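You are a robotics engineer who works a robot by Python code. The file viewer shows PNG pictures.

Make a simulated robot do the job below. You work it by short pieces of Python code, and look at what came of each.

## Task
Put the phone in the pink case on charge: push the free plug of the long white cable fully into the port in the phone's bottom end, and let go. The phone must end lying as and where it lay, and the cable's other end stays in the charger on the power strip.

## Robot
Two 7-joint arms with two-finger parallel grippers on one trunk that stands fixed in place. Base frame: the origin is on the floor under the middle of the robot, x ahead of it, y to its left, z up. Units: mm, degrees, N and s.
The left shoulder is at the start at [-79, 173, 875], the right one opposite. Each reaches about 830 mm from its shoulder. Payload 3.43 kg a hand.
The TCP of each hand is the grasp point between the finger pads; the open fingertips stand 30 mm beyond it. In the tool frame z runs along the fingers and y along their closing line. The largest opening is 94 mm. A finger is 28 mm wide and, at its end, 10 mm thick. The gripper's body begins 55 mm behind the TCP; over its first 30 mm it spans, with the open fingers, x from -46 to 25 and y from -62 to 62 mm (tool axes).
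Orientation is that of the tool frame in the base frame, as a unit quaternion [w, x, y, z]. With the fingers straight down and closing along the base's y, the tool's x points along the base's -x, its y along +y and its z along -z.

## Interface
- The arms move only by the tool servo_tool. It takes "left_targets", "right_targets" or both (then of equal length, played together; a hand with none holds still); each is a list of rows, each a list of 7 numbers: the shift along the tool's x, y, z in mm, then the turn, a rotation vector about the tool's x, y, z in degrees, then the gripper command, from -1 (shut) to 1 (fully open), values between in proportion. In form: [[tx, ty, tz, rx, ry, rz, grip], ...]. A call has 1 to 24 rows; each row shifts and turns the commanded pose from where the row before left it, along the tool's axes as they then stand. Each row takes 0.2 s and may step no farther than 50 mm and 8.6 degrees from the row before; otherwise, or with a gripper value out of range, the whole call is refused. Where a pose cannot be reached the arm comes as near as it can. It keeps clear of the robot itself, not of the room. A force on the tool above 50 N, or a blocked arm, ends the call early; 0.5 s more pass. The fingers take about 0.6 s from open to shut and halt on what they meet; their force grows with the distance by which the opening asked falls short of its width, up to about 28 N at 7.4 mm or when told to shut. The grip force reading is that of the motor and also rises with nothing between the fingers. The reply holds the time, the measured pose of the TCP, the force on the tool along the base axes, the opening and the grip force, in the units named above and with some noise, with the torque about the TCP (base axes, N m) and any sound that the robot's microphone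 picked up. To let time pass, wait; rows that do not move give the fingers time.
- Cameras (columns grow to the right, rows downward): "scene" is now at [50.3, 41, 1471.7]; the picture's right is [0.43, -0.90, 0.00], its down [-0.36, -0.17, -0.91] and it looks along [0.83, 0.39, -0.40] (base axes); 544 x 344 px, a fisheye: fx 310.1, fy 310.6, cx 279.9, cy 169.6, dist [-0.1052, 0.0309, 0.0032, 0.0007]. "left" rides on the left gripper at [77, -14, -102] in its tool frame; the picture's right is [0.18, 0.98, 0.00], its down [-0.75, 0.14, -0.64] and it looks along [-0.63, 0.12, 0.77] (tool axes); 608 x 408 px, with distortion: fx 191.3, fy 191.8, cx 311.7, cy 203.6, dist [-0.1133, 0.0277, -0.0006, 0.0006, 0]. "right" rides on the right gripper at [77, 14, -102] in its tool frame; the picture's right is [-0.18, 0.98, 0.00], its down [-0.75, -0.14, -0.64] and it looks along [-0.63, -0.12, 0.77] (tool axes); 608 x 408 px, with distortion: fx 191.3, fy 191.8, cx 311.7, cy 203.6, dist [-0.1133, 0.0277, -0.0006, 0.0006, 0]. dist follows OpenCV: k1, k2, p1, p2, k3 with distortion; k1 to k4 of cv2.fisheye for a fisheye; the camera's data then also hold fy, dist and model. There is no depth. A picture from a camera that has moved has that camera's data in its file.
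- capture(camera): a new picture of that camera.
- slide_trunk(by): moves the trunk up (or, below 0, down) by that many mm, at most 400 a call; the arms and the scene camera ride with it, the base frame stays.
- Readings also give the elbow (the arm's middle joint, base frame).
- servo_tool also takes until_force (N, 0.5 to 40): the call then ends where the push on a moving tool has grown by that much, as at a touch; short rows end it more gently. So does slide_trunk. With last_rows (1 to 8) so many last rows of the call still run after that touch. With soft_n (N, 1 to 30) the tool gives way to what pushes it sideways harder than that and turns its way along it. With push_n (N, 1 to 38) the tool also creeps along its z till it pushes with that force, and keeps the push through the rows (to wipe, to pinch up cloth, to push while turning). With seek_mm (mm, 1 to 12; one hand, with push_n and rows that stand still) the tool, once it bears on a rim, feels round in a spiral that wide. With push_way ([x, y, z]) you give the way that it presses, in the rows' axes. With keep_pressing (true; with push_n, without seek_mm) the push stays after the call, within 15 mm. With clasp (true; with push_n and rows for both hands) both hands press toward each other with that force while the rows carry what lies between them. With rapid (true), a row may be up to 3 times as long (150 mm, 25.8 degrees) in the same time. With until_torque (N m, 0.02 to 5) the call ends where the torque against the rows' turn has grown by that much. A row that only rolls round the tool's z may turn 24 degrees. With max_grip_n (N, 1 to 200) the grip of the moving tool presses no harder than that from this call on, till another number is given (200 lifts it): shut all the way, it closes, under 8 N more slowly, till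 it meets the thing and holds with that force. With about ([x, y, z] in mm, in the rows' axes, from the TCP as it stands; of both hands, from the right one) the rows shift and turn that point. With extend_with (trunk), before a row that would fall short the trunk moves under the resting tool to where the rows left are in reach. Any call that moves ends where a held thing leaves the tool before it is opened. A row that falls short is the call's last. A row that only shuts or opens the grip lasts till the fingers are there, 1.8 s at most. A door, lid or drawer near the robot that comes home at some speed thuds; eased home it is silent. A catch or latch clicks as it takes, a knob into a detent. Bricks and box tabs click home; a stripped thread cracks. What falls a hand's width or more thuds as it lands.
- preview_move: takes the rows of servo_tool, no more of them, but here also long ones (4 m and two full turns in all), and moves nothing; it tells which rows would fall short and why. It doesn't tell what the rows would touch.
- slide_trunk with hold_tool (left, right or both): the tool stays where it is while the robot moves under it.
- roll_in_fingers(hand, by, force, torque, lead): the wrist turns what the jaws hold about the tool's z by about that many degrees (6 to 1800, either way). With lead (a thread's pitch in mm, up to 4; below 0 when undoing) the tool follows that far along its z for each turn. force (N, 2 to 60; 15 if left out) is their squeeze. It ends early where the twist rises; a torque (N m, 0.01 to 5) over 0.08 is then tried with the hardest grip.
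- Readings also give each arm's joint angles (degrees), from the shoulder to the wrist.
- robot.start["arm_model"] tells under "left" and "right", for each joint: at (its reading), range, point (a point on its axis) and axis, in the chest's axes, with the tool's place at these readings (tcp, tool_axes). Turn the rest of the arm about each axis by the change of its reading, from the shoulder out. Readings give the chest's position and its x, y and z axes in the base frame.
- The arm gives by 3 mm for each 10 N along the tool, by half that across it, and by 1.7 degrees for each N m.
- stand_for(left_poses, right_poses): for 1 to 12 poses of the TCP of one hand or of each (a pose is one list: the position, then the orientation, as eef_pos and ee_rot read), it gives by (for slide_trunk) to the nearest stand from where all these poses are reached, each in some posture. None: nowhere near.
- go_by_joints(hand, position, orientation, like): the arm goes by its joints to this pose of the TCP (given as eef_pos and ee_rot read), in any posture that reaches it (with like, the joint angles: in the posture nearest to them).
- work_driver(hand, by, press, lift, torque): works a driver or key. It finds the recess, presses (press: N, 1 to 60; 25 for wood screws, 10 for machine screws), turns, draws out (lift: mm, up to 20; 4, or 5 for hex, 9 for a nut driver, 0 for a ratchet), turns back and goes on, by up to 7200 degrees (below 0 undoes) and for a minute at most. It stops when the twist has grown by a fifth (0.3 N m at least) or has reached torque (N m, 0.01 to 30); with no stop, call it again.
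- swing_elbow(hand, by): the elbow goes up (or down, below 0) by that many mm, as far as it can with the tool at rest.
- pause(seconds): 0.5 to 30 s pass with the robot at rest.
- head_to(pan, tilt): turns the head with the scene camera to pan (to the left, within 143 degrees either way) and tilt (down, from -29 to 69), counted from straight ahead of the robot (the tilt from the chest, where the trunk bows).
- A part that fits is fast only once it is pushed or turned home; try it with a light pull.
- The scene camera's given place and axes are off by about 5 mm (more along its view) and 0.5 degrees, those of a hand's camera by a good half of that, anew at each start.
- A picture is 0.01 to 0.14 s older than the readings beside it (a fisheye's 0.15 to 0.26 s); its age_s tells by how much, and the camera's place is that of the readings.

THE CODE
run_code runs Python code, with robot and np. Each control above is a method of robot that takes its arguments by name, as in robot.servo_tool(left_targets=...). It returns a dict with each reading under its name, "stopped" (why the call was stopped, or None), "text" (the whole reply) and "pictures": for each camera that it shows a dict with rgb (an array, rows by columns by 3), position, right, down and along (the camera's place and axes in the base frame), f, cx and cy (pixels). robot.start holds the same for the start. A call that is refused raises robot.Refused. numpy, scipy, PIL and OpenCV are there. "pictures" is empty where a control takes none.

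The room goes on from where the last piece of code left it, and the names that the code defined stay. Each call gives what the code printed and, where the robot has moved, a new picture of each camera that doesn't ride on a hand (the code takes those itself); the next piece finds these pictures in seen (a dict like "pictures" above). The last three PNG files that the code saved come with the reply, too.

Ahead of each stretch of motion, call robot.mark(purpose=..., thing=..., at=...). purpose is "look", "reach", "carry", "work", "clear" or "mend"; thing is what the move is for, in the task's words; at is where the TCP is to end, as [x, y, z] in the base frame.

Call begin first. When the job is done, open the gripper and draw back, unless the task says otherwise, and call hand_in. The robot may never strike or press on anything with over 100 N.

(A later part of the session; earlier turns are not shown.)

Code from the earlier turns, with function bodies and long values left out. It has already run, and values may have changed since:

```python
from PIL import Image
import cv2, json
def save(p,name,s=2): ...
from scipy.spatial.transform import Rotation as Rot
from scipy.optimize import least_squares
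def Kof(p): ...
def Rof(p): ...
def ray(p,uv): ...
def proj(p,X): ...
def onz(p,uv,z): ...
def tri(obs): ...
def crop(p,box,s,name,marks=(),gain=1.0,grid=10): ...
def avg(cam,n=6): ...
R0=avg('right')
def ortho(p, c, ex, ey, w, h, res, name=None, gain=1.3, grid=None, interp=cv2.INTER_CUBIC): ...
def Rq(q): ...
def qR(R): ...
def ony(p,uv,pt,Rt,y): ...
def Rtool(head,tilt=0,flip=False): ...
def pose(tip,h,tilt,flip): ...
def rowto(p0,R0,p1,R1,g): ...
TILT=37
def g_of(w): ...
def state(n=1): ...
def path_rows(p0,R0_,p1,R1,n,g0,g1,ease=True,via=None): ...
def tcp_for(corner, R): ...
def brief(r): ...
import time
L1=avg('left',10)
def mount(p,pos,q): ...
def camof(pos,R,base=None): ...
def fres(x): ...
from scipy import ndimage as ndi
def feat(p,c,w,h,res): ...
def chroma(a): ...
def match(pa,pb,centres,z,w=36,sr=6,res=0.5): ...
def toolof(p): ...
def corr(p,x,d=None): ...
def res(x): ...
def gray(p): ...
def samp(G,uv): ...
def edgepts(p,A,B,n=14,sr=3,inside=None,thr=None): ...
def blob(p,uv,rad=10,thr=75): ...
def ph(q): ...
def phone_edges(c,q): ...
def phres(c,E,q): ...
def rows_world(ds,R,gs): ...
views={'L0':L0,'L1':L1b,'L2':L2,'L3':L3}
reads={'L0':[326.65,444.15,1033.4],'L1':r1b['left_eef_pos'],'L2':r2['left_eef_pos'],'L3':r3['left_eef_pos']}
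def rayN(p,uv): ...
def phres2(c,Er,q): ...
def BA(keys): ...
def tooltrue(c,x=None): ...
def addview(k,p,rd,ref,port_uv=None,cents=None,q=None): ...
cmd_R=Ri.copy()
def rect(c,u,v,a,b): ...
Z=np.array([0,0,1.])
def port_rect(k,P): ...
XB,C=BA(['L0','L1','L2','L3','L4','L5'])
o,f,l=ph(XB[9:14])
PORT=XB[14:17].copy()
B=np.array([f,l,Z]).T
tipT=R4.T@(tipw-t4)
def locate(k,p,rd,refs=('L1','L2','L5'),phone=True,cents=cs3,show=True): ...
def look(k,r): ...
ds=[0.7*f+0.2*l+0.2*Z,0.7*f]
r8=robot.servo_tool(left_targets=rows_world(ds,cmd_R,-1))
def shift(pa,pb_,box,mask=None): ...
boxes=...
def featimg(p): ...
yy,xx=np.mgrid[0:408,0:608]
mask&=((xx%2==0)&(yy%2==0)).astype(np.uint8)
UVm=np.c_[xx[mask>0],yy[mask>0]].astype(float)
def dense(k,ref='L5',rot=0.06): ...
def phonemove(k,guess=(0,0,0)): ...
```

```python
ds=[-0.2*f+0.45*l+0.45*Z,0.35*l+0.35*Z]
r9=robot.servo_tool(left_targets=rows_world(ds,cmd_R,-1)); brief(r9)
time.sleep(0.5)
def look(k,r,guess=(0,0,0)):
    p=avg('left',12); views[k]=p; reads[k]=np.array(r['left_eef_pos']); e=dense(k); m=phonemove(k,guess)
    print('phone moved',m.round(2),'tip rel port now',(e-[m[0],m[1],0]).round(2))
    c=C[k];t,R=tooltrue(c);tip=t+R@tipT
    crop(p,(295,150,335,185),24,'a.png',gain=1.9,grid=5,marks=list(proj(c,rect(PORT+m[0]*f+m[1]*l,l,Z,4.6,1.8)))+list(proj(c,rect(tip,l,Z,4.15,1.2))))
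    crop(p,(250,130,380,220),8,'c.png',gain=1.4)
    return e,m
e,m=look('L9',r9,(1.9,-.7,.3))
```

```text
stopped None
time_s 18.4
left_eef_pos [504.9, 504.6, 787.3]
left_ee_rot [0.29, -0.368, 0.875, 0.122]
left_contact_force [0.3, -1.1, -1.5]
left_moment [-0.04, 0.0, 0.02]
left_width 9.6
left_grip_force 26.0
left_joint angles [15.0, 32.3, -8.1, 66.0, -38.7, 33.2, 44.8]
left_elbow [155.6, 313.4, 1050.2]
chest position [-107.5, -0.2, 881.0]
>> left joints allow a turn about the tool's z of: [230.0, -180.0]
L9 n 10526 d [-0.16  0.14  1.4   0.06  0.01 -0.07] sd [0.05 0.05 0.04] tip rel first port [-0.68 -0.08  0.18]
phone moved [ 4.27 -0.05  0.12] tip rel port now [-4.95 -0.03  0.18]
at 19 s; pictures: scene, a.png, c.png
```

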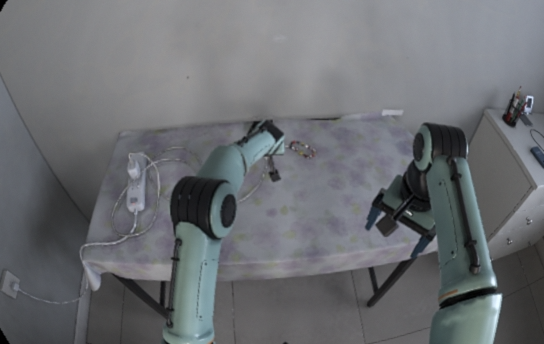

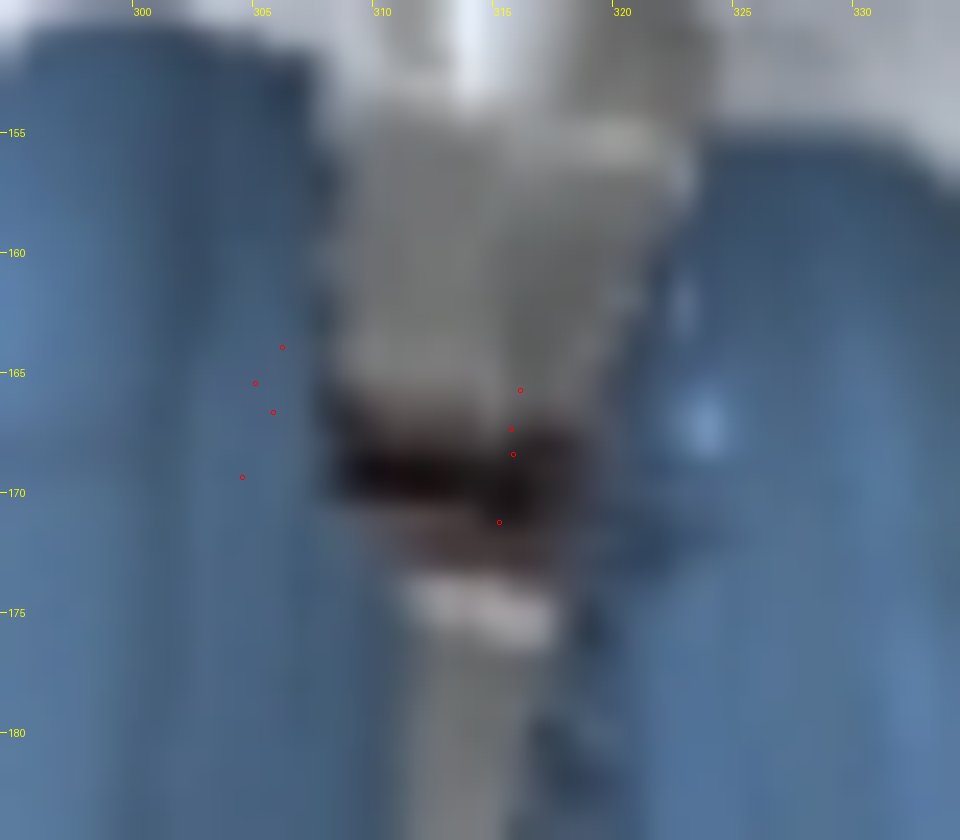

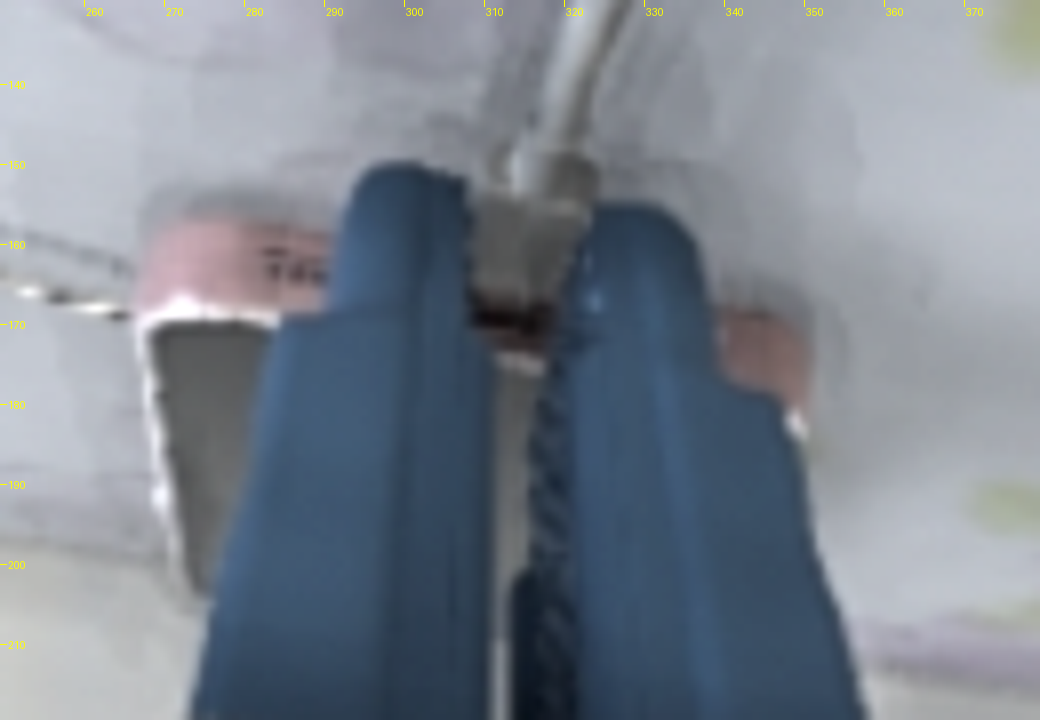

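```python
rp=robot.pause(seconds=1.0); print(rp['left_contact_force'],rp['left_moment'],rp['left_eef_pos'],rp['left_width'])
views['L9b']=avg('left',24)
for a,b in [('L7','L8'),('L8','L9'),('L9','L9b')]:
    print(a,b,{k:shift(views[a],views[b],bx) for k,bx in boxes.items()})
im=Image.new('RGB',(1280,1000))
for i,k in enumerate(['L4','L5','L6','L7','L8','L9','L9b']):
    crop(views[k],(302,138,328,179),12,'t.png',gain=2.2,grid=5); im.paste(Image.open('t.png'),(320*(i%4),500*(i//4)))
im.save('a.png')
for k in ['L6','L7']:
    print(k);print(gray(views[k])[150:177,306:325].astype(int))
save(views['L9b'],'b.png',2)
R_=avg('right',12); crop(R_,(480,80,608,210),8,'c.png',gain=1.4)
```

```text
[-1.3, -0.7, -2.2] [-0.05, 0.02, 0.0] [504.9, 504.7, 787.3] 9.6
L7 L8 {'phoneR': array([0.15, 0.04]), 'phonefar': array([-0.06, -0.07]), 'beads': array([-0.5 , -1.11]), 'leaf': array([ 1.32, -2.28]), 'leaf2': array([ 1.11, -1.33]), 'cableL': array([ 0.88, -0.29]), 'body': array([ 0.03, -0.01])}
L8 L9 {'phoneR': array([-0.17, -0.08]), 'phonefar': array([-0.22, -0.57]), 'beads': array([-0.83, -1.39]), 'leaf': array([-1.  , -1.45]), 'leaf2': array([-1.25, -1.66]), 'cableL': array([-0.7 , -0.84]), 'body': array([-0.02,  0.01])}
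L9 L9b {'phoneR': array([-0.02, -0.02]), 'phonefar': array([0.06, 0.13]), 'beads': array([-0.12, -0.05]), 'leaf': array([-0.06, -0.07]), 'leaf2': array([-0.04, -0.04]), 'cableL': array([-0.08, -0.02]), 'body': array([-0.01,  0.  ])}
L6
[[100  99  97  95  86  78  75  92 132 119 108 100  85  71  61  56  53  55  71]
 [ 86  91  95  98  91  80  79  99 134 117 105  95  79  62  56  58  54  52  61]
 [ 48  50  72  91  94  86  79  94 130 113 102  91  75  61  58  62  58  55  61]
 [ 34  36  64  85  91  90  88  91 115 110  99  87  73  62  60  63  58  57  64]
 [ 36  39  64  80  81  82  92 102 112 108  96  82  71  68  68  65  60  60  66]
 [ 39  40  60  72  71  70  77  85  90  92  89  82  86  90  85  74  65  59  53]
 [ 40  38  45  59  65  64  65  65  67  75  79  76  82  86  80  71  65  58  42]
 [ 42  39  36  51  62  62  63  61  63  69  70  66  63  61  61  60  60  58  42]
 [ 43  41  40  52  62  62  64  63  63  67  64  62  58  57  58  59  57  56  43]
 [ 44  43  45  56  61  62  64  64  63  63  59  57  56  55  56  57  54  48  43]
 [ 45  46  53  60  61  62  64  65  65  57  55  54  53  52  54  53  46  43  43]
 [ 47  46  50  58  62  63  64  65  65  59  55  54  53  53  57  53  41  47  44]
 [ 48  44  42  55  64  64  65  65  63  59  53  53  52  54  58  52  43  57  47]
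 [ 50  45  41  56  69  67  66  65  63  61  54  52  53  57  48  36  44  55  48]
 [ 50  47  46  61  72  70  68  68  66  64  54  52  54  53  44  38  46  50  49]
 [ 52  49  48  57  68  71  68  68  66  63  55  54  56  47  40  42  48  50  55]
 [ 52  49  47  51  59  64  62  62  62  61  58  57  53  43  38  45  51  59  66]
 [ 53  49  43  39  42  45  47  50  54  57  59  54  47  40  41  48  54  66  77]
 [ 53  49  37  26  21  21  26  33  40  49  51  46  42  40  44  49  52  61  73]
 [ 53  48  41  33  28  23  21  23  24  40  44  42  41  40  43  47  47  49  57]
 [ 52  50  55  63  62  53  44  37  33  43  45  44  42  36  37  46  49  49  53]
 [ 53  49  54  61  61  53  49  48  47  47  46  44  44  40  37  41  45  53  55]
 [ 52  48  50  51  50  51  55  54  53  47  46  44  45  45  42  39  41  48  52]
 [ 52  48  49  49  48  66  90  85  82  68  64  56  49  42  38  39  41  51  57]
 [ 52  48  49  48  46  59  78  78  89  91  93  88  69  50  44  45  49  57  62]
 [ 52  48  49  47  44  48  56  59  67  75  76  75  55  41  44  50  55  60  62]
 [ 52  49  50  48  44  44  49  53  53  55  52  50  38  33  42  52  57  60  62]]
L7
[[ 98  96  95  99  93  80  82 101 126 115 106  95  81  66  57  55  53  53  56]
 [ 84  88  90 100  96  82  83 101 126 114 104  92  77  63  58  57  53  51  53]
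 [ 46  48  71  96  98  86  82  94 121 112 100  88  74  62  58  59  56  55  55]
 [ 35  36  63  88  90  87  93  98 116 109  97  86  72  61  60  61  57  56  58]
 [ 37  37  62  78  75  73  79  85  96  90  87  80  71  65  66  65  58  57  58]
 [ 40  39  57  67  67  65  66  70  74  76  80  79  77  79  83  80  66  58  50]
 [ 41  39  44  57  63  63  64  64  64  69  75  75  74  77  80  77  70  66  44]
 [ 41  38  36  51  62  63  63  63  62  66  69  68  65  63  63  63  65  69  43]
 [ 42  40  39  51  61  62  63  64  62  65  64  63  61  60  61  60  57  56  41]
 [ 43  42  44  54  60  60  63  63  63  63  59  58  57  56  58  58  51  45  41]
 [ 44  44  52  58  60  60  62  63  64  60  56  55  54  53  54  51  43  43  43]
 [ 46  45  49  56  59  60  62  63  63  59  55  54  52  53  55  50  39  48  45]
 [ 47  43  41  53  60  60  61  62  61  58  52  52  52  53  59  55  43  58  48]
 [ 48  43  39  52  62  61  62  62  62  58  52  50  52  55  53  45  45  57  48]
 [ 50  47  43  56  66  64  66  66  64  59  51  50  53  58  52  42  47  54  50]
 [ 50  48  42  53  63  64  65  65  64  62  52  51  55  54  47  42  49  52  55]
 [ 52  48  36  37  48  54  55  54  52  57  52  52  55  51  45  45  52  59  66]
 [ 52  48  34  27  35  43  42  39  38  46  39  40  45  48  48  48  55  66  76]
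 [ 53  50  39  28  27  29  28  28  28  32  23  26  32  43  50  49  52  60  72]
 [ 54  50  36  22  14  11  11  16  17  19  18  24  31  43  51  47  47  48  55]
 [ 54  49  34  24  20  16  14  16  17  17  17  25  31  40  46  48  49  48  52]
 [ 53  49  48  49  48  45  40  36  28  18  20  28  34  37  39  40  46  51  53]
 [ 52  48  50  50  53  50  38  35  34  32  31  35  38  42  42  39  41  48  51]
 [ 52  47  49  49  48  44  39  39  40  38  36  38  41  40  38  39  42  50  56]
 [ 52  47  48  49  46  51  63  72  72  68  59  56  47  42  43  44  49  57  61]
 [ 52  48  49  48  46  52  68  77  82  87  86  82  53  37  43  50  55  60  62]
 [ 51  50  50  48  45  48  57  62  67  75  79  76  50  34  42  51  57  61  61]]
at 20 s; pictures: scene, a.png, b.png, c.png
```

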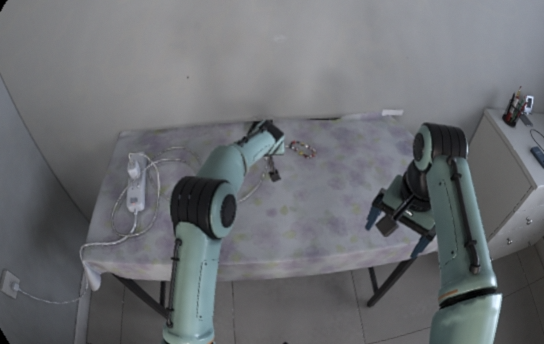

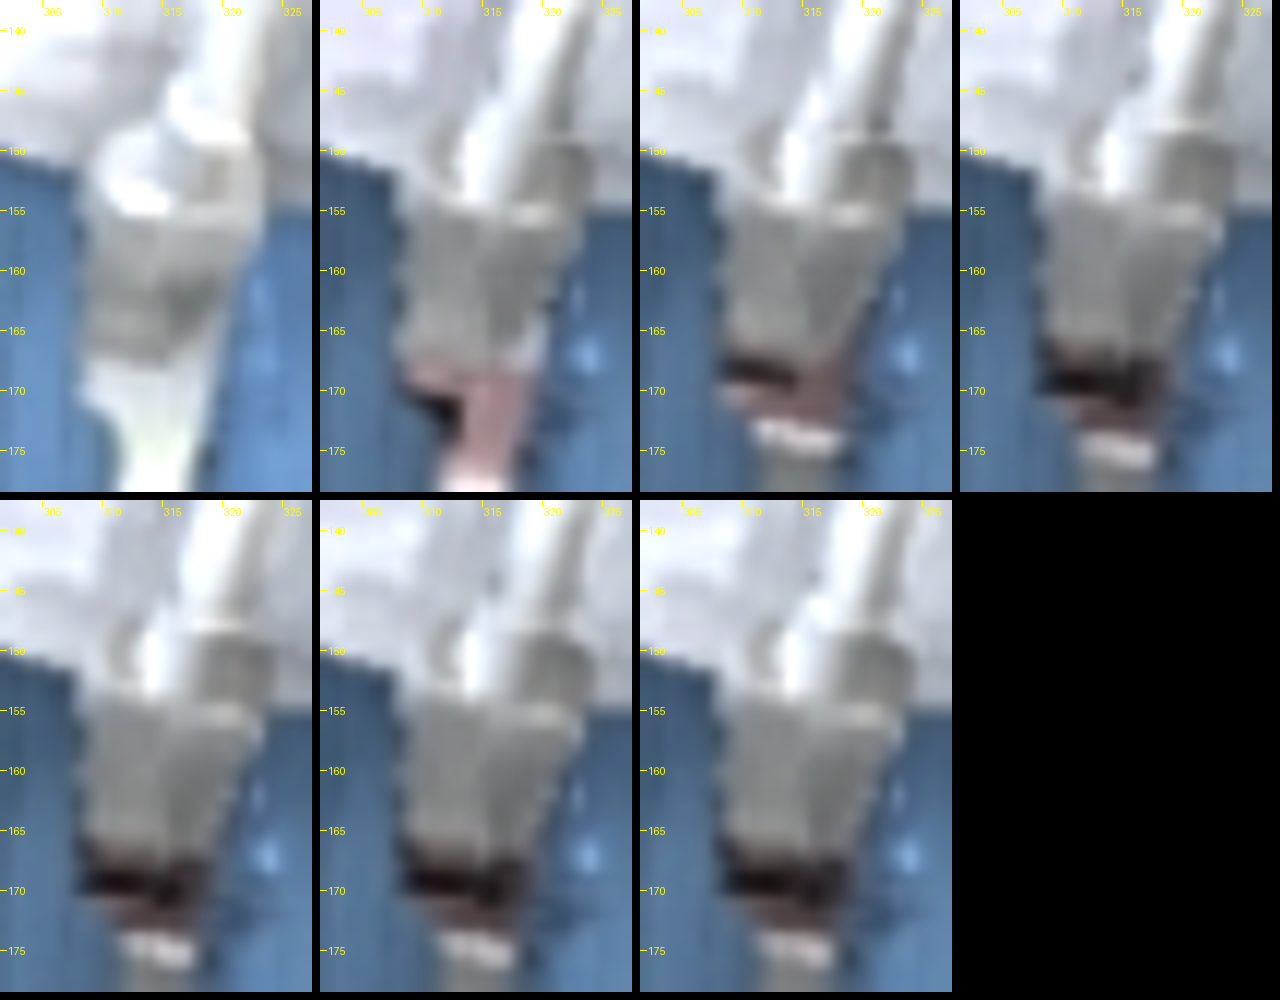

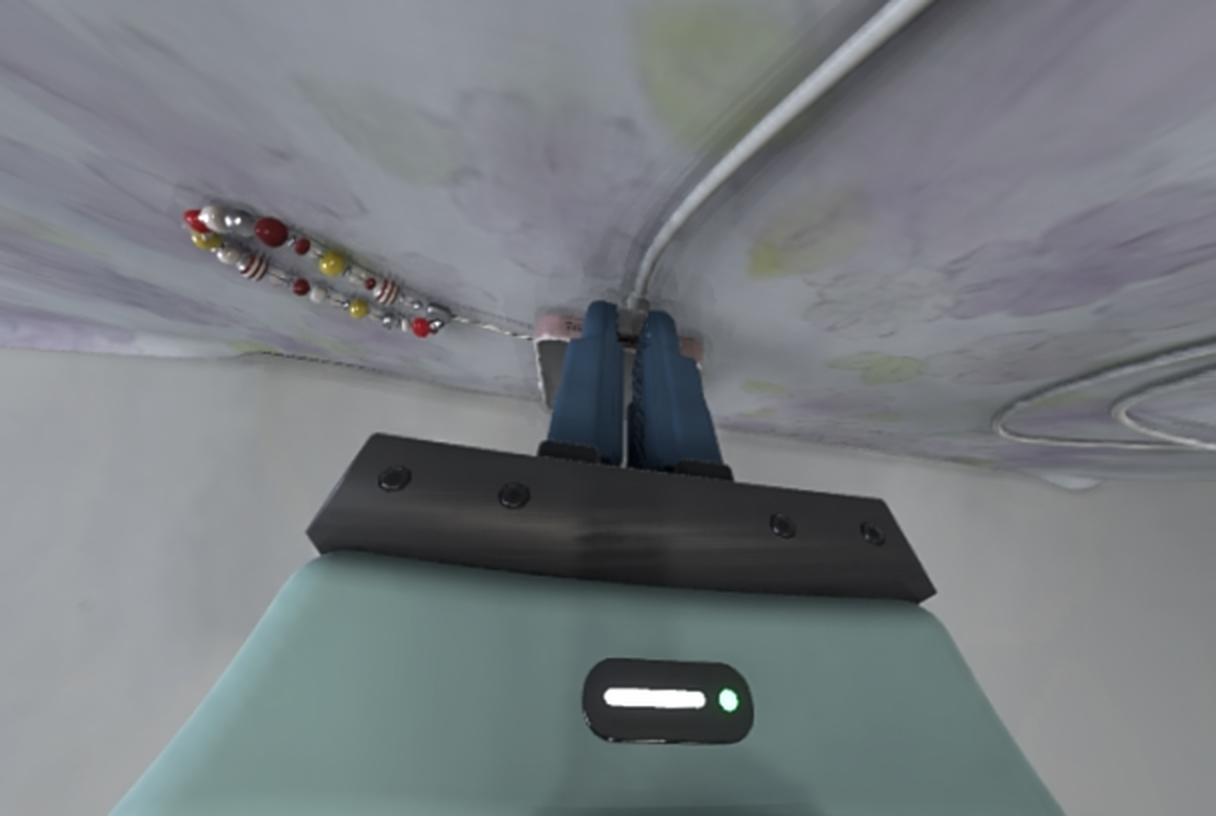

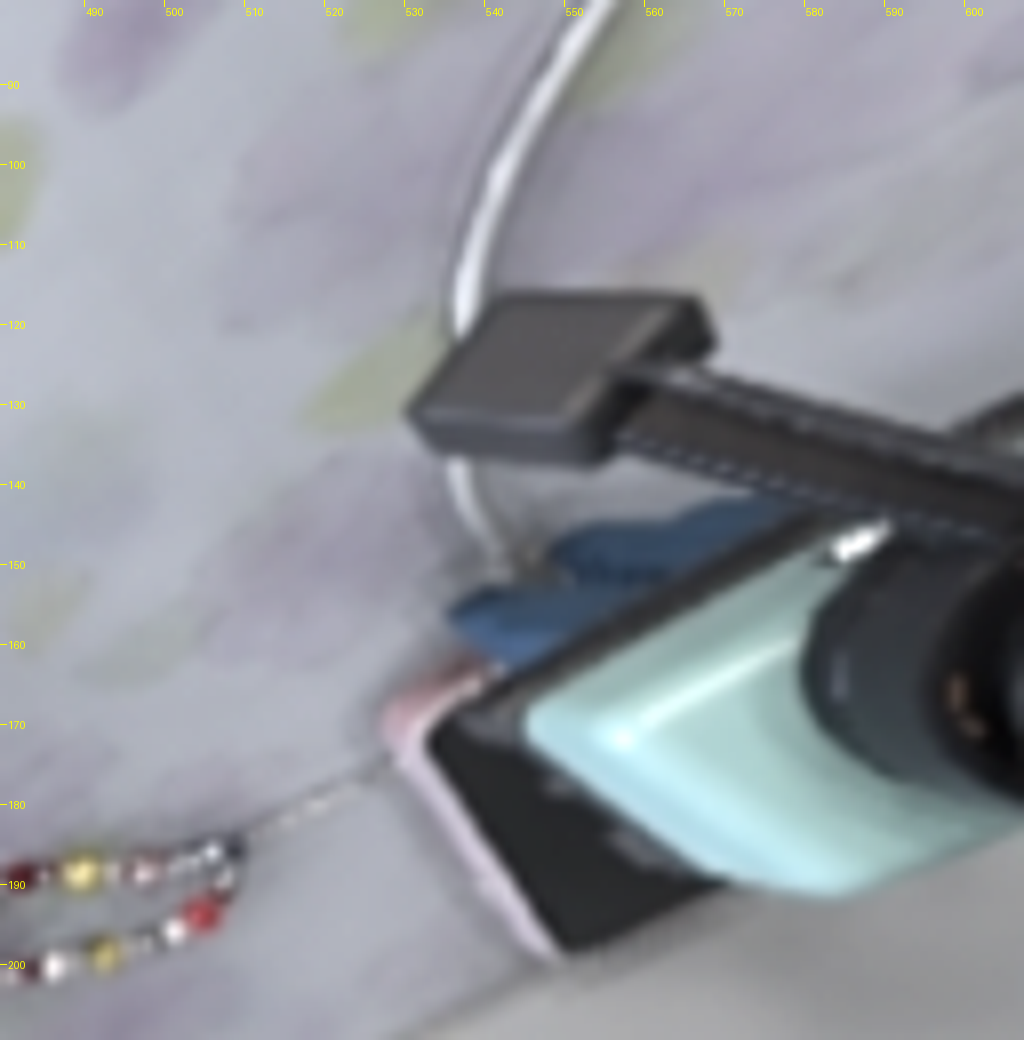

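```python
ds=[0.8*f-0.5*Z-0.15*l,1.2*f-0.5*Z-0.15*l]+[1.2*f]*18
r10=robot.servo_tool(left_targets=rows_world(ds,cmd_R,-1),until_force=5); brief(r10)
print('force in phone axes',np.array(r10['left_contact_force'])@B)
time.sleep(0.3)
p=avg('left',12); views['L10']=p; reads['L10']=np.array(r10['left_eef_pos'])
e=dense('L10',ref='L9')
print({k:shift(views['L9'],p,boxes[k]) for k in ['phoneR','phonefar']})
crop(p,(295,150,335,185),24,'a.png',gain=1.9,grid=5)
crop(p,(250,130,380,220),8,'c.png',gain=1.4)
save(p,'b.png')
```

```text
stopped stopped in row 12 (left hand): the force on the tool changed by as much as was asked; the commanded pose now lies on the row's line, as far along as the tool got
time_s 22.5
left_eef_pos [512.1, 510.6, 786.1]
left_ee_rot [0.29, -0.368, 0.875, 0.121]
left_contact_force [-0.1, -0.2, -0.8]
left_moment [-0.05, 0.03, -0.01]
left_width 9.6
left_grip_force 26.4
left_joint angles [16.3, 34.3, -6.8, 62.0, -37.1, 34.8, 42.5]
left_elbow [160.6, 318.7, 1043.2]
chest position [-107.4, -0.2, 881.0]
>> left joints allow a turn about the tool's z of: [230.0, -180.0]
>> stopped in row 12 (left hand): the force on the tool changed by as much as was asked; the commanded pose now lies on the row's line, as far along as the tool got
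force in phone axes [-0.2124 -0.07   -0.8   ]
L10 n 11727 d [-0.98  0.78  1.38 -0.02 -0.   -0.02] sd [0.04 0.04 0.04] tip rel first port [ 8.66 -0.82 -0.15]
{'phoneR': array([-0.55, -0.95]), 'phonefar': array([-0.12, -0.43])}
at 22 s; pictures: scene, a.png, c.png, b.png
```

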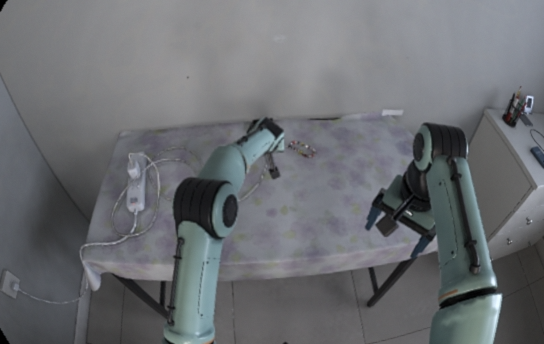

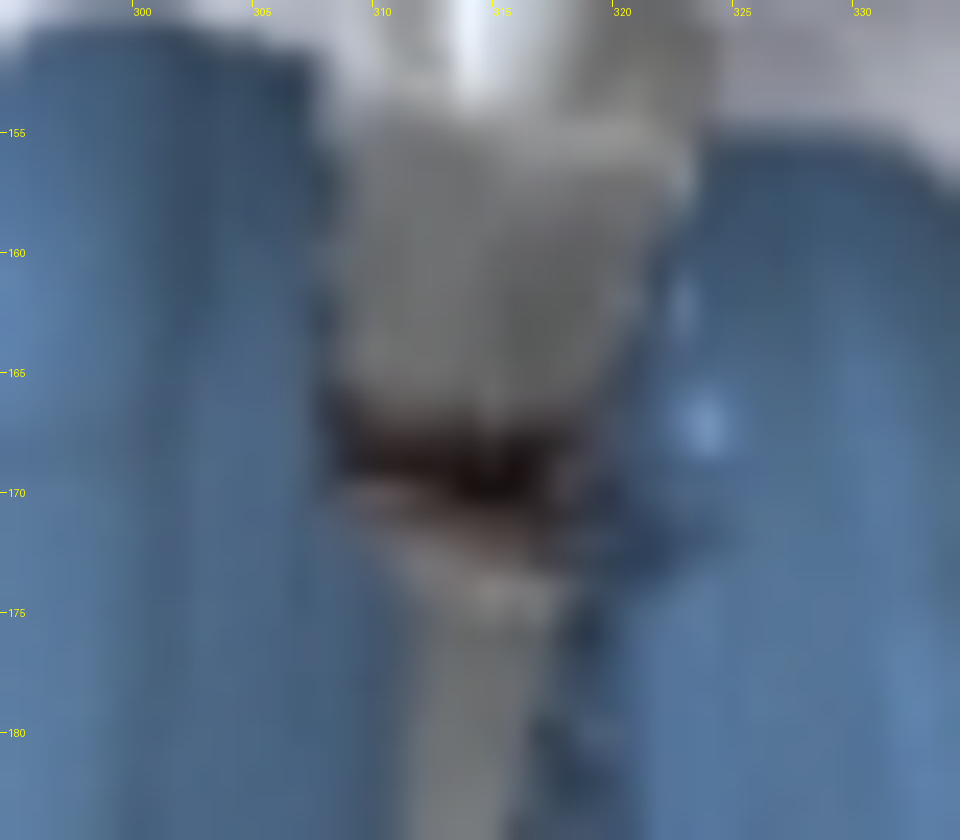

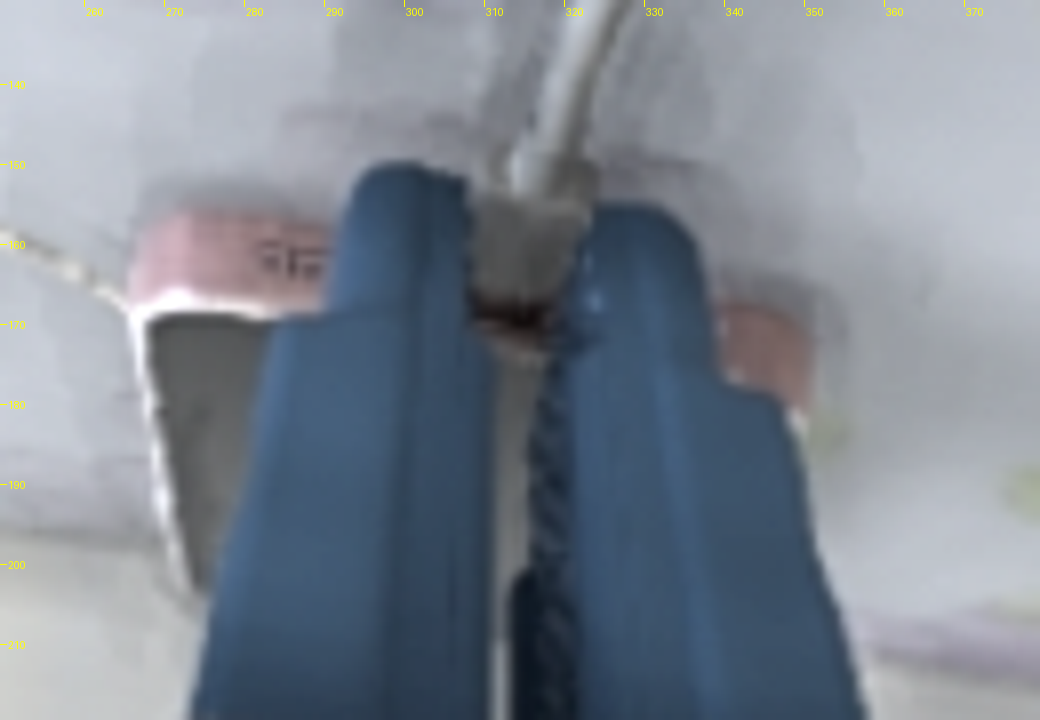

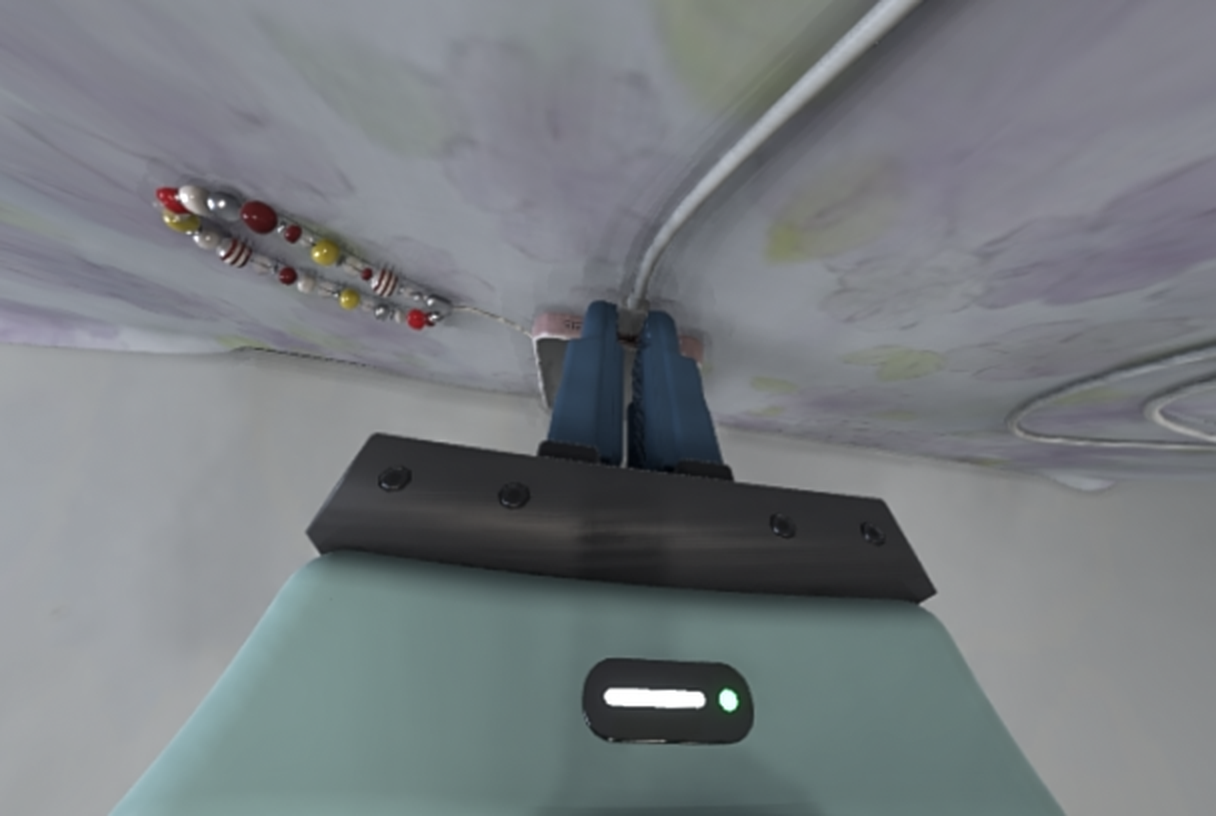

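```python
ds=[0.8*f-0.2*Z]*4+[0.8*f]*13
r11=robot.servo_tool(left_targets=rows_world(ds,cmd_R,-1),until_force=18); brief(r11)
print('force in phone axes',np.array(r11['left_contact_force'])@B)
time.sleep(0.3)
p=avg('left',12); views['L11']=p; reads['L11']=np.array(r11['left_eef_pos'])
e=dense('L11',ref='L10')
print({k:shift(views['L10'],p,boxes[k]) for k in ['phoneR','phonefar']}, phonemove('L11',(9,-.5,0)), phonemove('L10',(9,-.5,0)))
crop(p,(295,140,335,185),20,'a.png',gain=1.9,grid=5)
crop(p,(250,130,380,220),8,'c.png',gain=1.4)
save(p,'b.png')
```

```text
stopped None
time_s 26.3
left_eef_pos [516.3, 514.1, 785.6]
left_ee_rot [0.282, -0.365, 0.879, 0.118]
left_contact_force [-12.9, -9.8, -0.4]
left_moment [-0.31, 0.39, 0.05]
left_width 9.7
left_grip_force 26.7
left_joint angles [17.9, 36.4, -4.9, 57.6, -35.1, 37.4, 39.0]
left_elbow [165.3, 322.5, 1028.9]
chest position [-109.7, -0.7, 882.0]
>> left joints allow a turn about the tool's z of: [220.0, -170.0]
force in phone axes [-16.0436   2.2477  -0.4   ]
L11 n 13743 d [-1.21  0.15  0.08  0.04 -0.    0.04] sd [0.04 0.04 0.03] tip rel first port [13.58 -1.26 -2.54]
{'phoneR': array([-0.09, -0.14]), 'phonefar': array([0.06, 2.17])} [ 9.7705 -0.7667  0.2143] [11.0736 -1.1521  0.3587]
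at 26 s; pictures: scene, a.png, c.png, b.png
```

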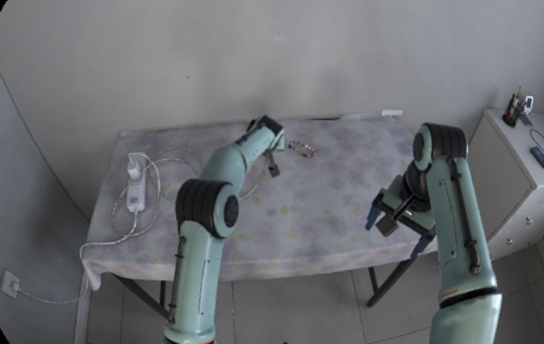

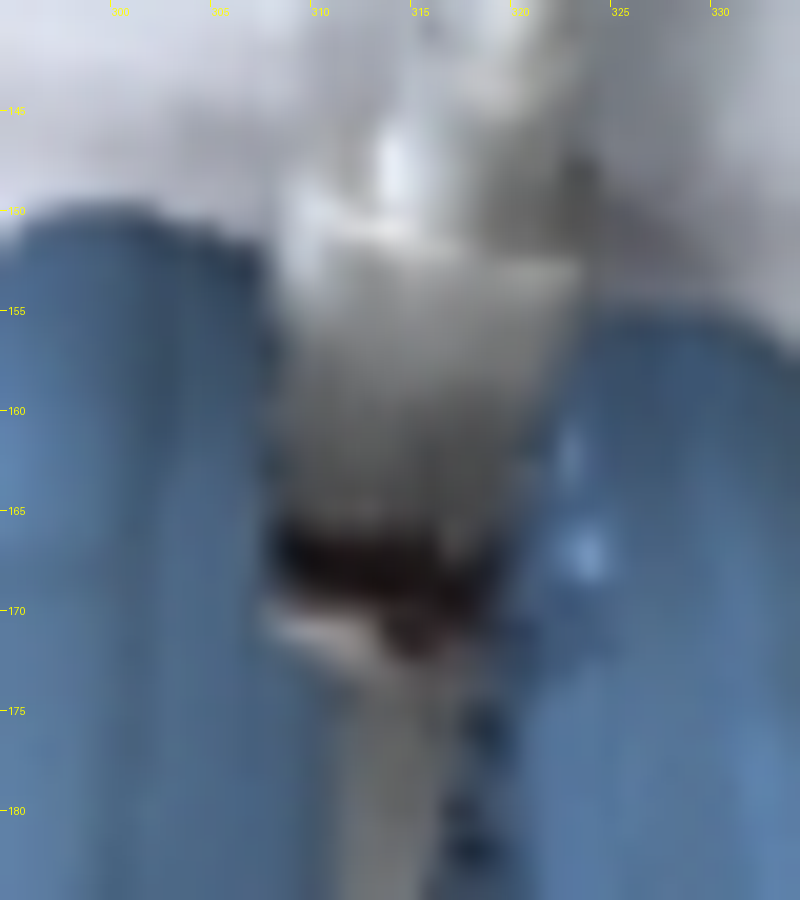

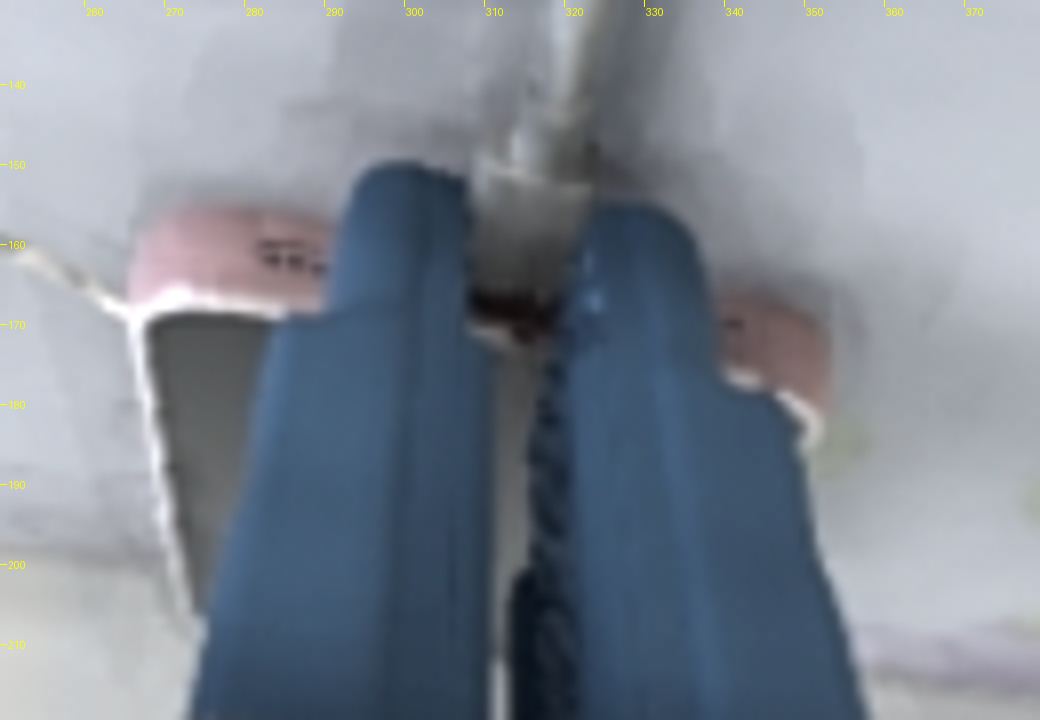

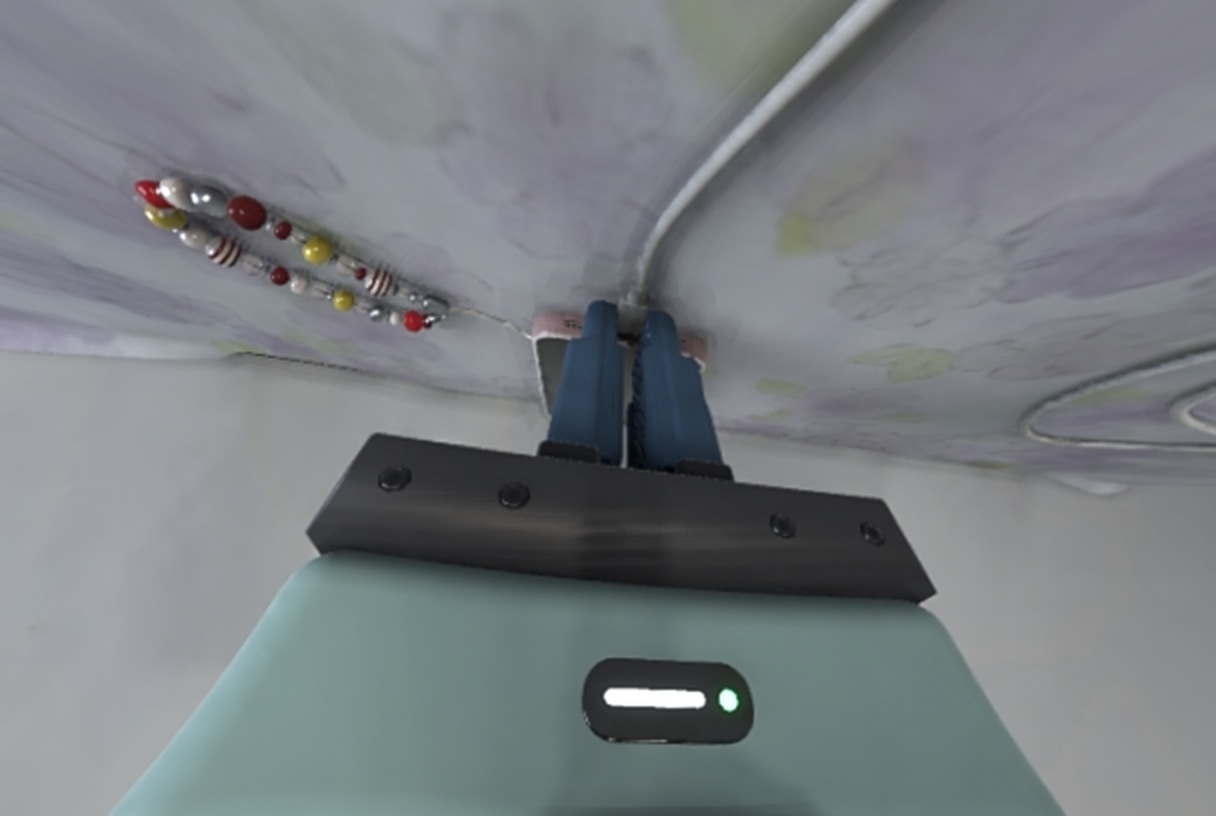

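```python
for k in ['L4','L6','L9','L10','L11']:
    G=gray(views[k]); print(k)
    for x in (311,313,319,321): print('  ',x,G[146:173,x].astype(int))
for k in ['L6','L9','L10','L11']:
    c=C[k]; t,R=tooltrue(c); print(k,'cam',(c['position']-PORT)@B,'corner',(t+R@[14,0,30]-PORT)@B,'rot',Rot.from_matrix(R@Rtool(XB[11],TILT).T).as_rotvec(degrees=True)@B)
ims=[ortho(C[k],PORT+Z*2.9,-l,f,24,60,0.08,grid=2,gain=2.0) for k in ('L6','L9','L10','L11')]
im=Image.new('RGB',(1200,750))
for i,a in enumerate(ims): im.paste(a,(300*i,0))
im.save('a.png')
R11=avg('right',16); 
im=Image.new('RGB',(1440,900))
for i,p in enumerate([R_,R11]):
    crop(p,(520,125,580,200),12,'t.png',gain=1.6); im.paste(Image.open('t.png'),(720*i,0))
im.save('b.png')
```

```text
L4
   311 [ 86  85  88 103 110 112 114 122 111  89  78  77  77  73  70  67  67  69  74  74  70  77  94 103 105 108  98]
   313 [ 82  86  99 114 113 112 109 122 167 133  84  76  78  78  76  73  67  68  74  74  70  71  83 100 101 104 105]
   319 [111 116 132 145  95  81  79  77  81  94  92  78  76  74  68  58  55  60  67  74  78  80  82  82  80  75  73]
   321 [110 108 116 139 100  90  89  89  90  94  90  81  76  75  69  65  62  62  62  58  57  60  60  59  58  57  59]
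L6
   311 [91 90 86 78 78 80 86 90 82 70 64 62 62 62 62 63 64 67 70 71 64 45 21 23 53 53 51]
   313 [ 90  85  80  86  92  99  94  91 102  85  65  61  63  64  65  65  65  65  68  68  62  50  33  23  37  48  54]
   319 [97 90 86 93 71 62 61 62 68 90 86 61 57 55 52 53 54 57 53 47 43 40 40 40 36 40 45]
   321 [70 63 57 65 56 58 62 63 65 74 71 60 59 57 53 53 52 36 38 42 45 48 49 47 46 41 39]
L9
   311 [90 88 85 81 79 80 86 88 74 64 61 60 60 59 58 58 58 60 63 63 53 41 27 11 16 39 42]
   313 [ 90  84  78  89  99 100  92  96  84  67  61  61  61  61  61  61  60  61  65  64  54  42  29  13  13  34  33]
   319 [96 94 93 75 64 63 61 60 64 77 75 62 58 54 51 51 50 53 56 51 49 45 37 34 35 34 40]
   321 [69 72 75 60 53 55 57 61 63 77 75 60 57 55 50 48 52 43 38 39 41 43 44 43 44 38 37]
L10
   311 [89 87 85 82 80 82 86 86 74 64 61 60 59 57 56 56 56 56 58 56 50 39 25 19 41 41 52]
   313 [ 90  86  80  90 101 101  93  93  83  67  59  59  59  59  59  59  58  57  57  57  50  37  23  16  23  33  49]
   319 [105 100  94  78  67  65  62  61  66  77  73  61  57  53  51  51  49  51  52  49  43  38  36  37  32  31  39]
   321 [70 66 63 60 55 56 58 65 68 75 71 60 58 56 51 50 54 48 41 40 42 44 46 43 41 37 36]
L11
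   311 [ 88  90  93 101 114 108  94  89  85  78  69  60  55  52  50  48  44  42  41  41  29  14  11  19  43  75  67]
   313 [ 89  96  97 100 102 114  91  77  74  71  69  66  62  57  52  49  47  44  42  43  31  16  11  13  33  52  60]
   319 [79 72 68 64 62 61 67 74 73 68 64 61 59 52 46 43 40 39 38 38 32 25 20 23 27 28 35]
   321 [65 62 60 55 54 56 60 78 75 67 62 60 58 52 46 41 39 47 46 43 42 43 46 48 45 37 39]
L6 cam [-147.0785  -14.0463   66.0988] corner [-24.0127   0.8194  -1.3672] rot [-0.0783  0.1273  0.375 ]
L9 cam [-144.4308  -14.9327   66.2369] corner [-21.4826  -0.1666  -1.4649] rot [-0.0995  0.2346  0.3406]
L10 cam [-135.0464  -15.5718   66.0318] corner [-12.1474  -0.9045  -1.7808] rot [-0.1559  0.2797  0.3256]
L11 cam [-129.0226  -15.3491   66.123 ] corner [-7.2485 -1.217  -3.7998] rot [-0.0167  1.284   0.0004]
at 26 s; pictures: a.png, t.png, b.png
```

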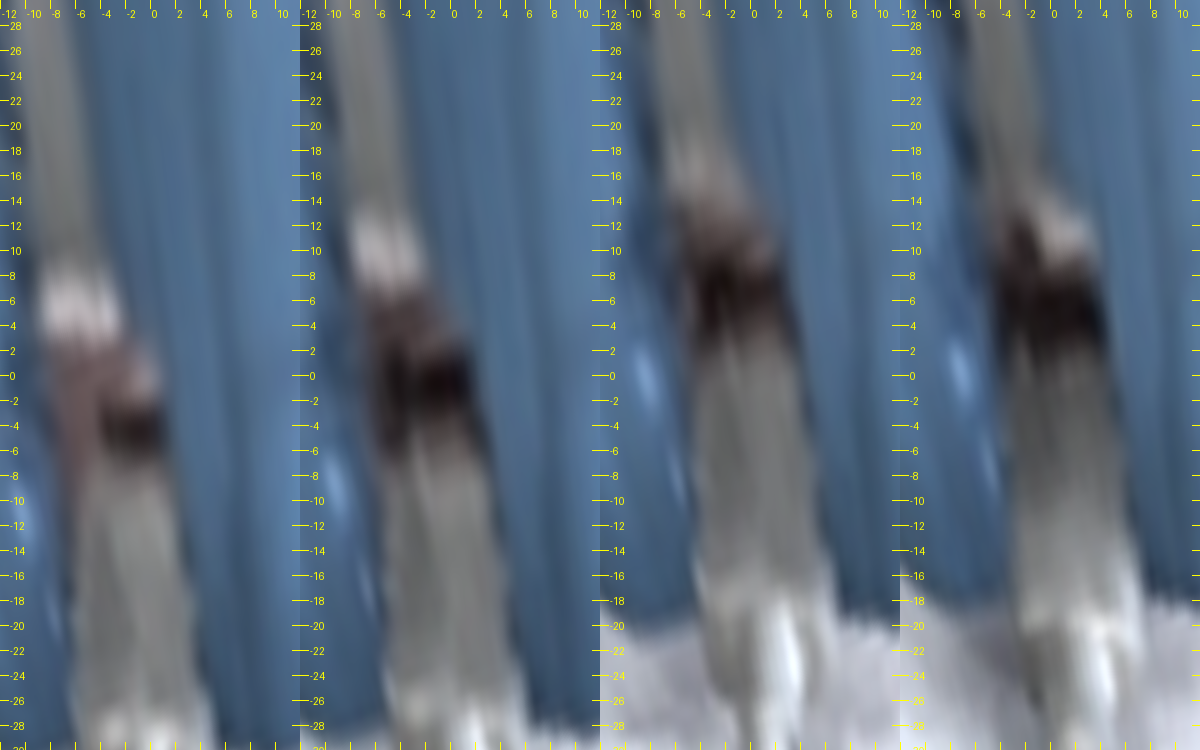

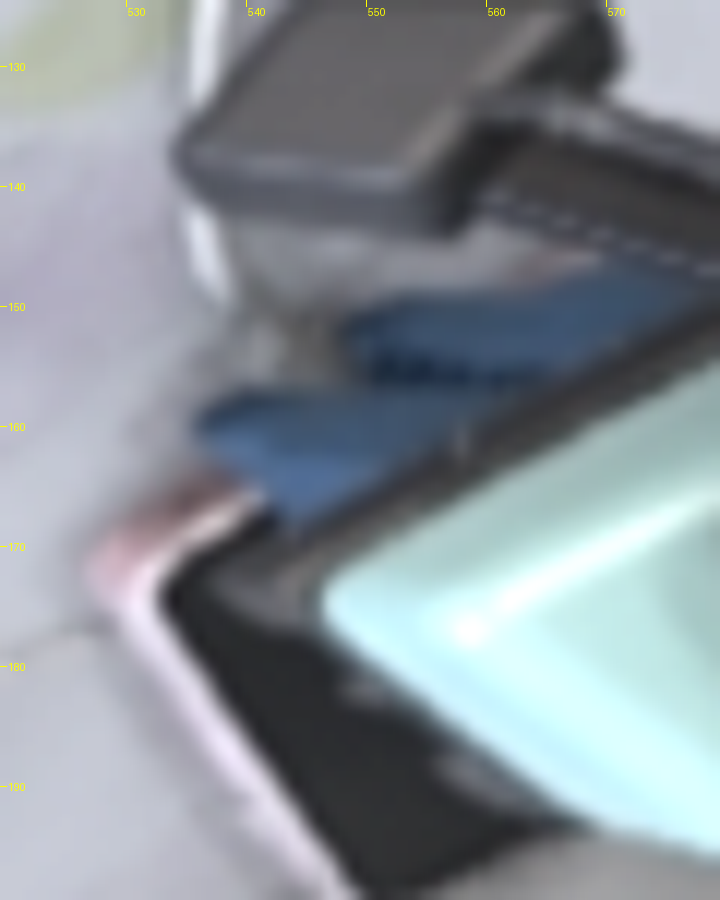

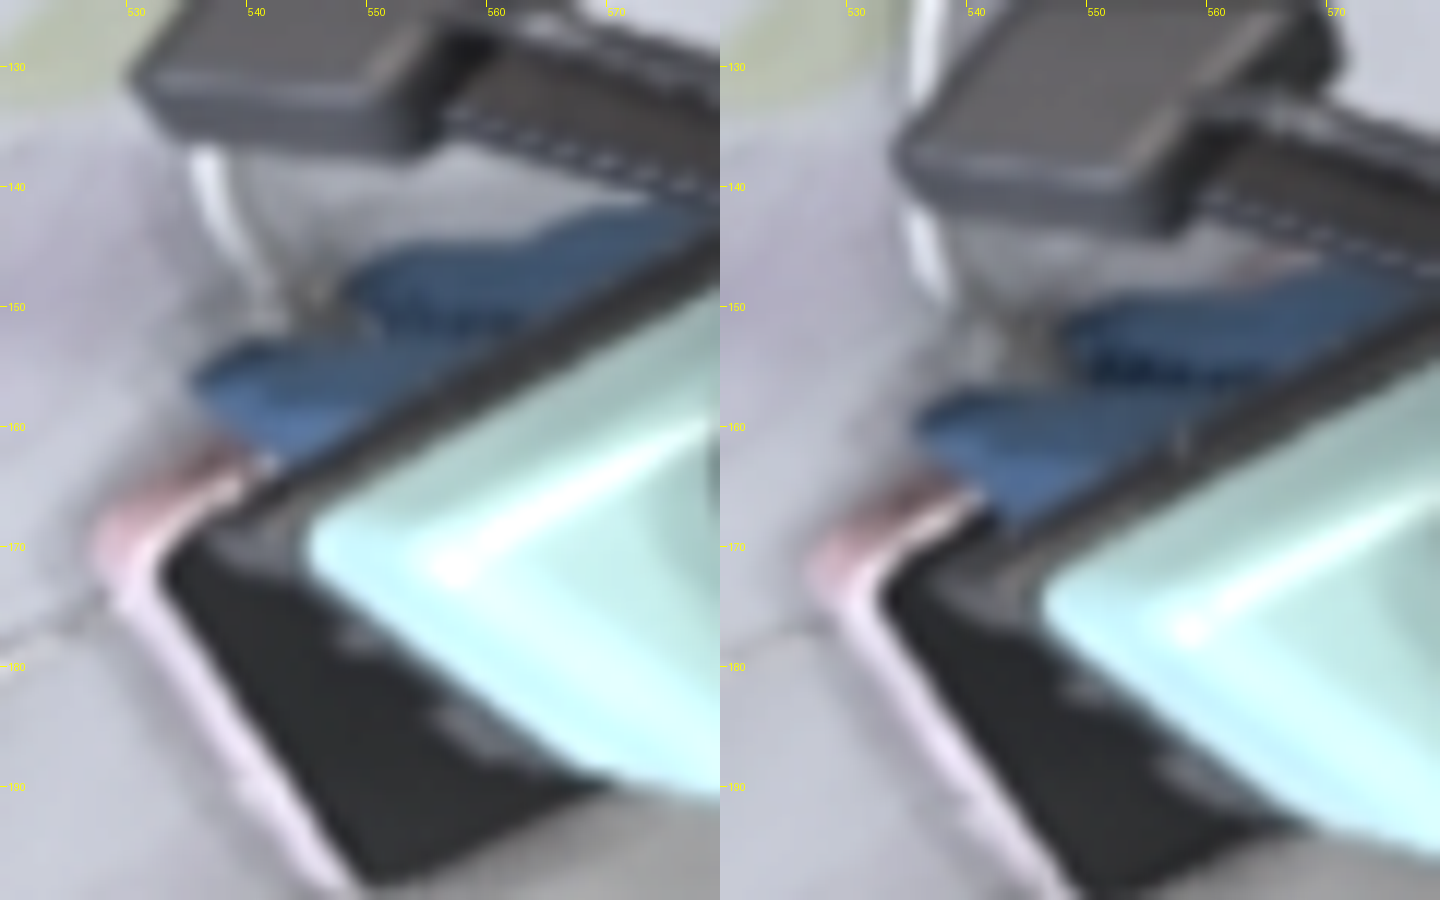

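```python
bx={'beads':(466,180,498,206),'leaf':(468,92,490,116),'leaf2':(515,118,528,136),'nearcorner':(524,168,536,182),'farcorner':(542,192,558,203),'button':(535,184,546,197)}
for nm,p in [('L9',R_),('L11',R11)]:
    print(nm,{k:shift(R0,p,b) for k,b in bx.items()})
Pn=o-35*l;Pf=o-35*l+142*f
for P in (Pn,Pf): print([ (proj(R0,P+d)-proj(R0,P))[0].round(3) for d in (f,l,Z)])
im=Image.new('RGB',(1500,700))
for i,p in enumerate([R0,R_,R11]):
    crop(p,(520,160,570,210),10,'t.png',gain=1.6); im.paste(Image.open('t.png'),(500*i,0))
im.save('t.png')
im=Image.new('RGB',(1500,900))
for i,k in enumerate(['L6','L10','L11']):
    crop(views[k],(255,148,305,218),10,'u.png',gain=1.5,marks=proj(C[k],[o-35*l+s_*f for s_ in (0,20,60,100,130,142)]+[o-35*l+s_*f-11.65*Z for s_ in (0,142,157)])); im.paste(Image.open('u.png'),(500*i,0))
im.save('u.png')
```

```text
L9 {'beads': array([-0.02,  0.04]), 'leaf': array([0.04, 0.16]), 'leaf2': array([0.25, 0.02]), 'nearcorner': array([0.8 , 0.53]), 'farcorner': array([0.27, 0.47]), 'button': array([-0.03, -0.22])}
L11 {'beads': array([0.22, 0.15]), 'leaf': array([-0.05,  0.6 ]), 'leaf2': array([-0.15,  0.33]), 'nearcorner': array([0.79, 2.43]), 'farcorner': array([0.53, 1.86]), 'button': array([-0.36,  0.88])}
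[array([0.157, 0.232]), array([ 0.54 , -0.335]), array([0.433, 0.238])]
[array([0.127, 0.177]), array([ 0.533, -0.262]), array([0.44 , 0.257])]
at 26 s; pictures: t.png, u.png
```

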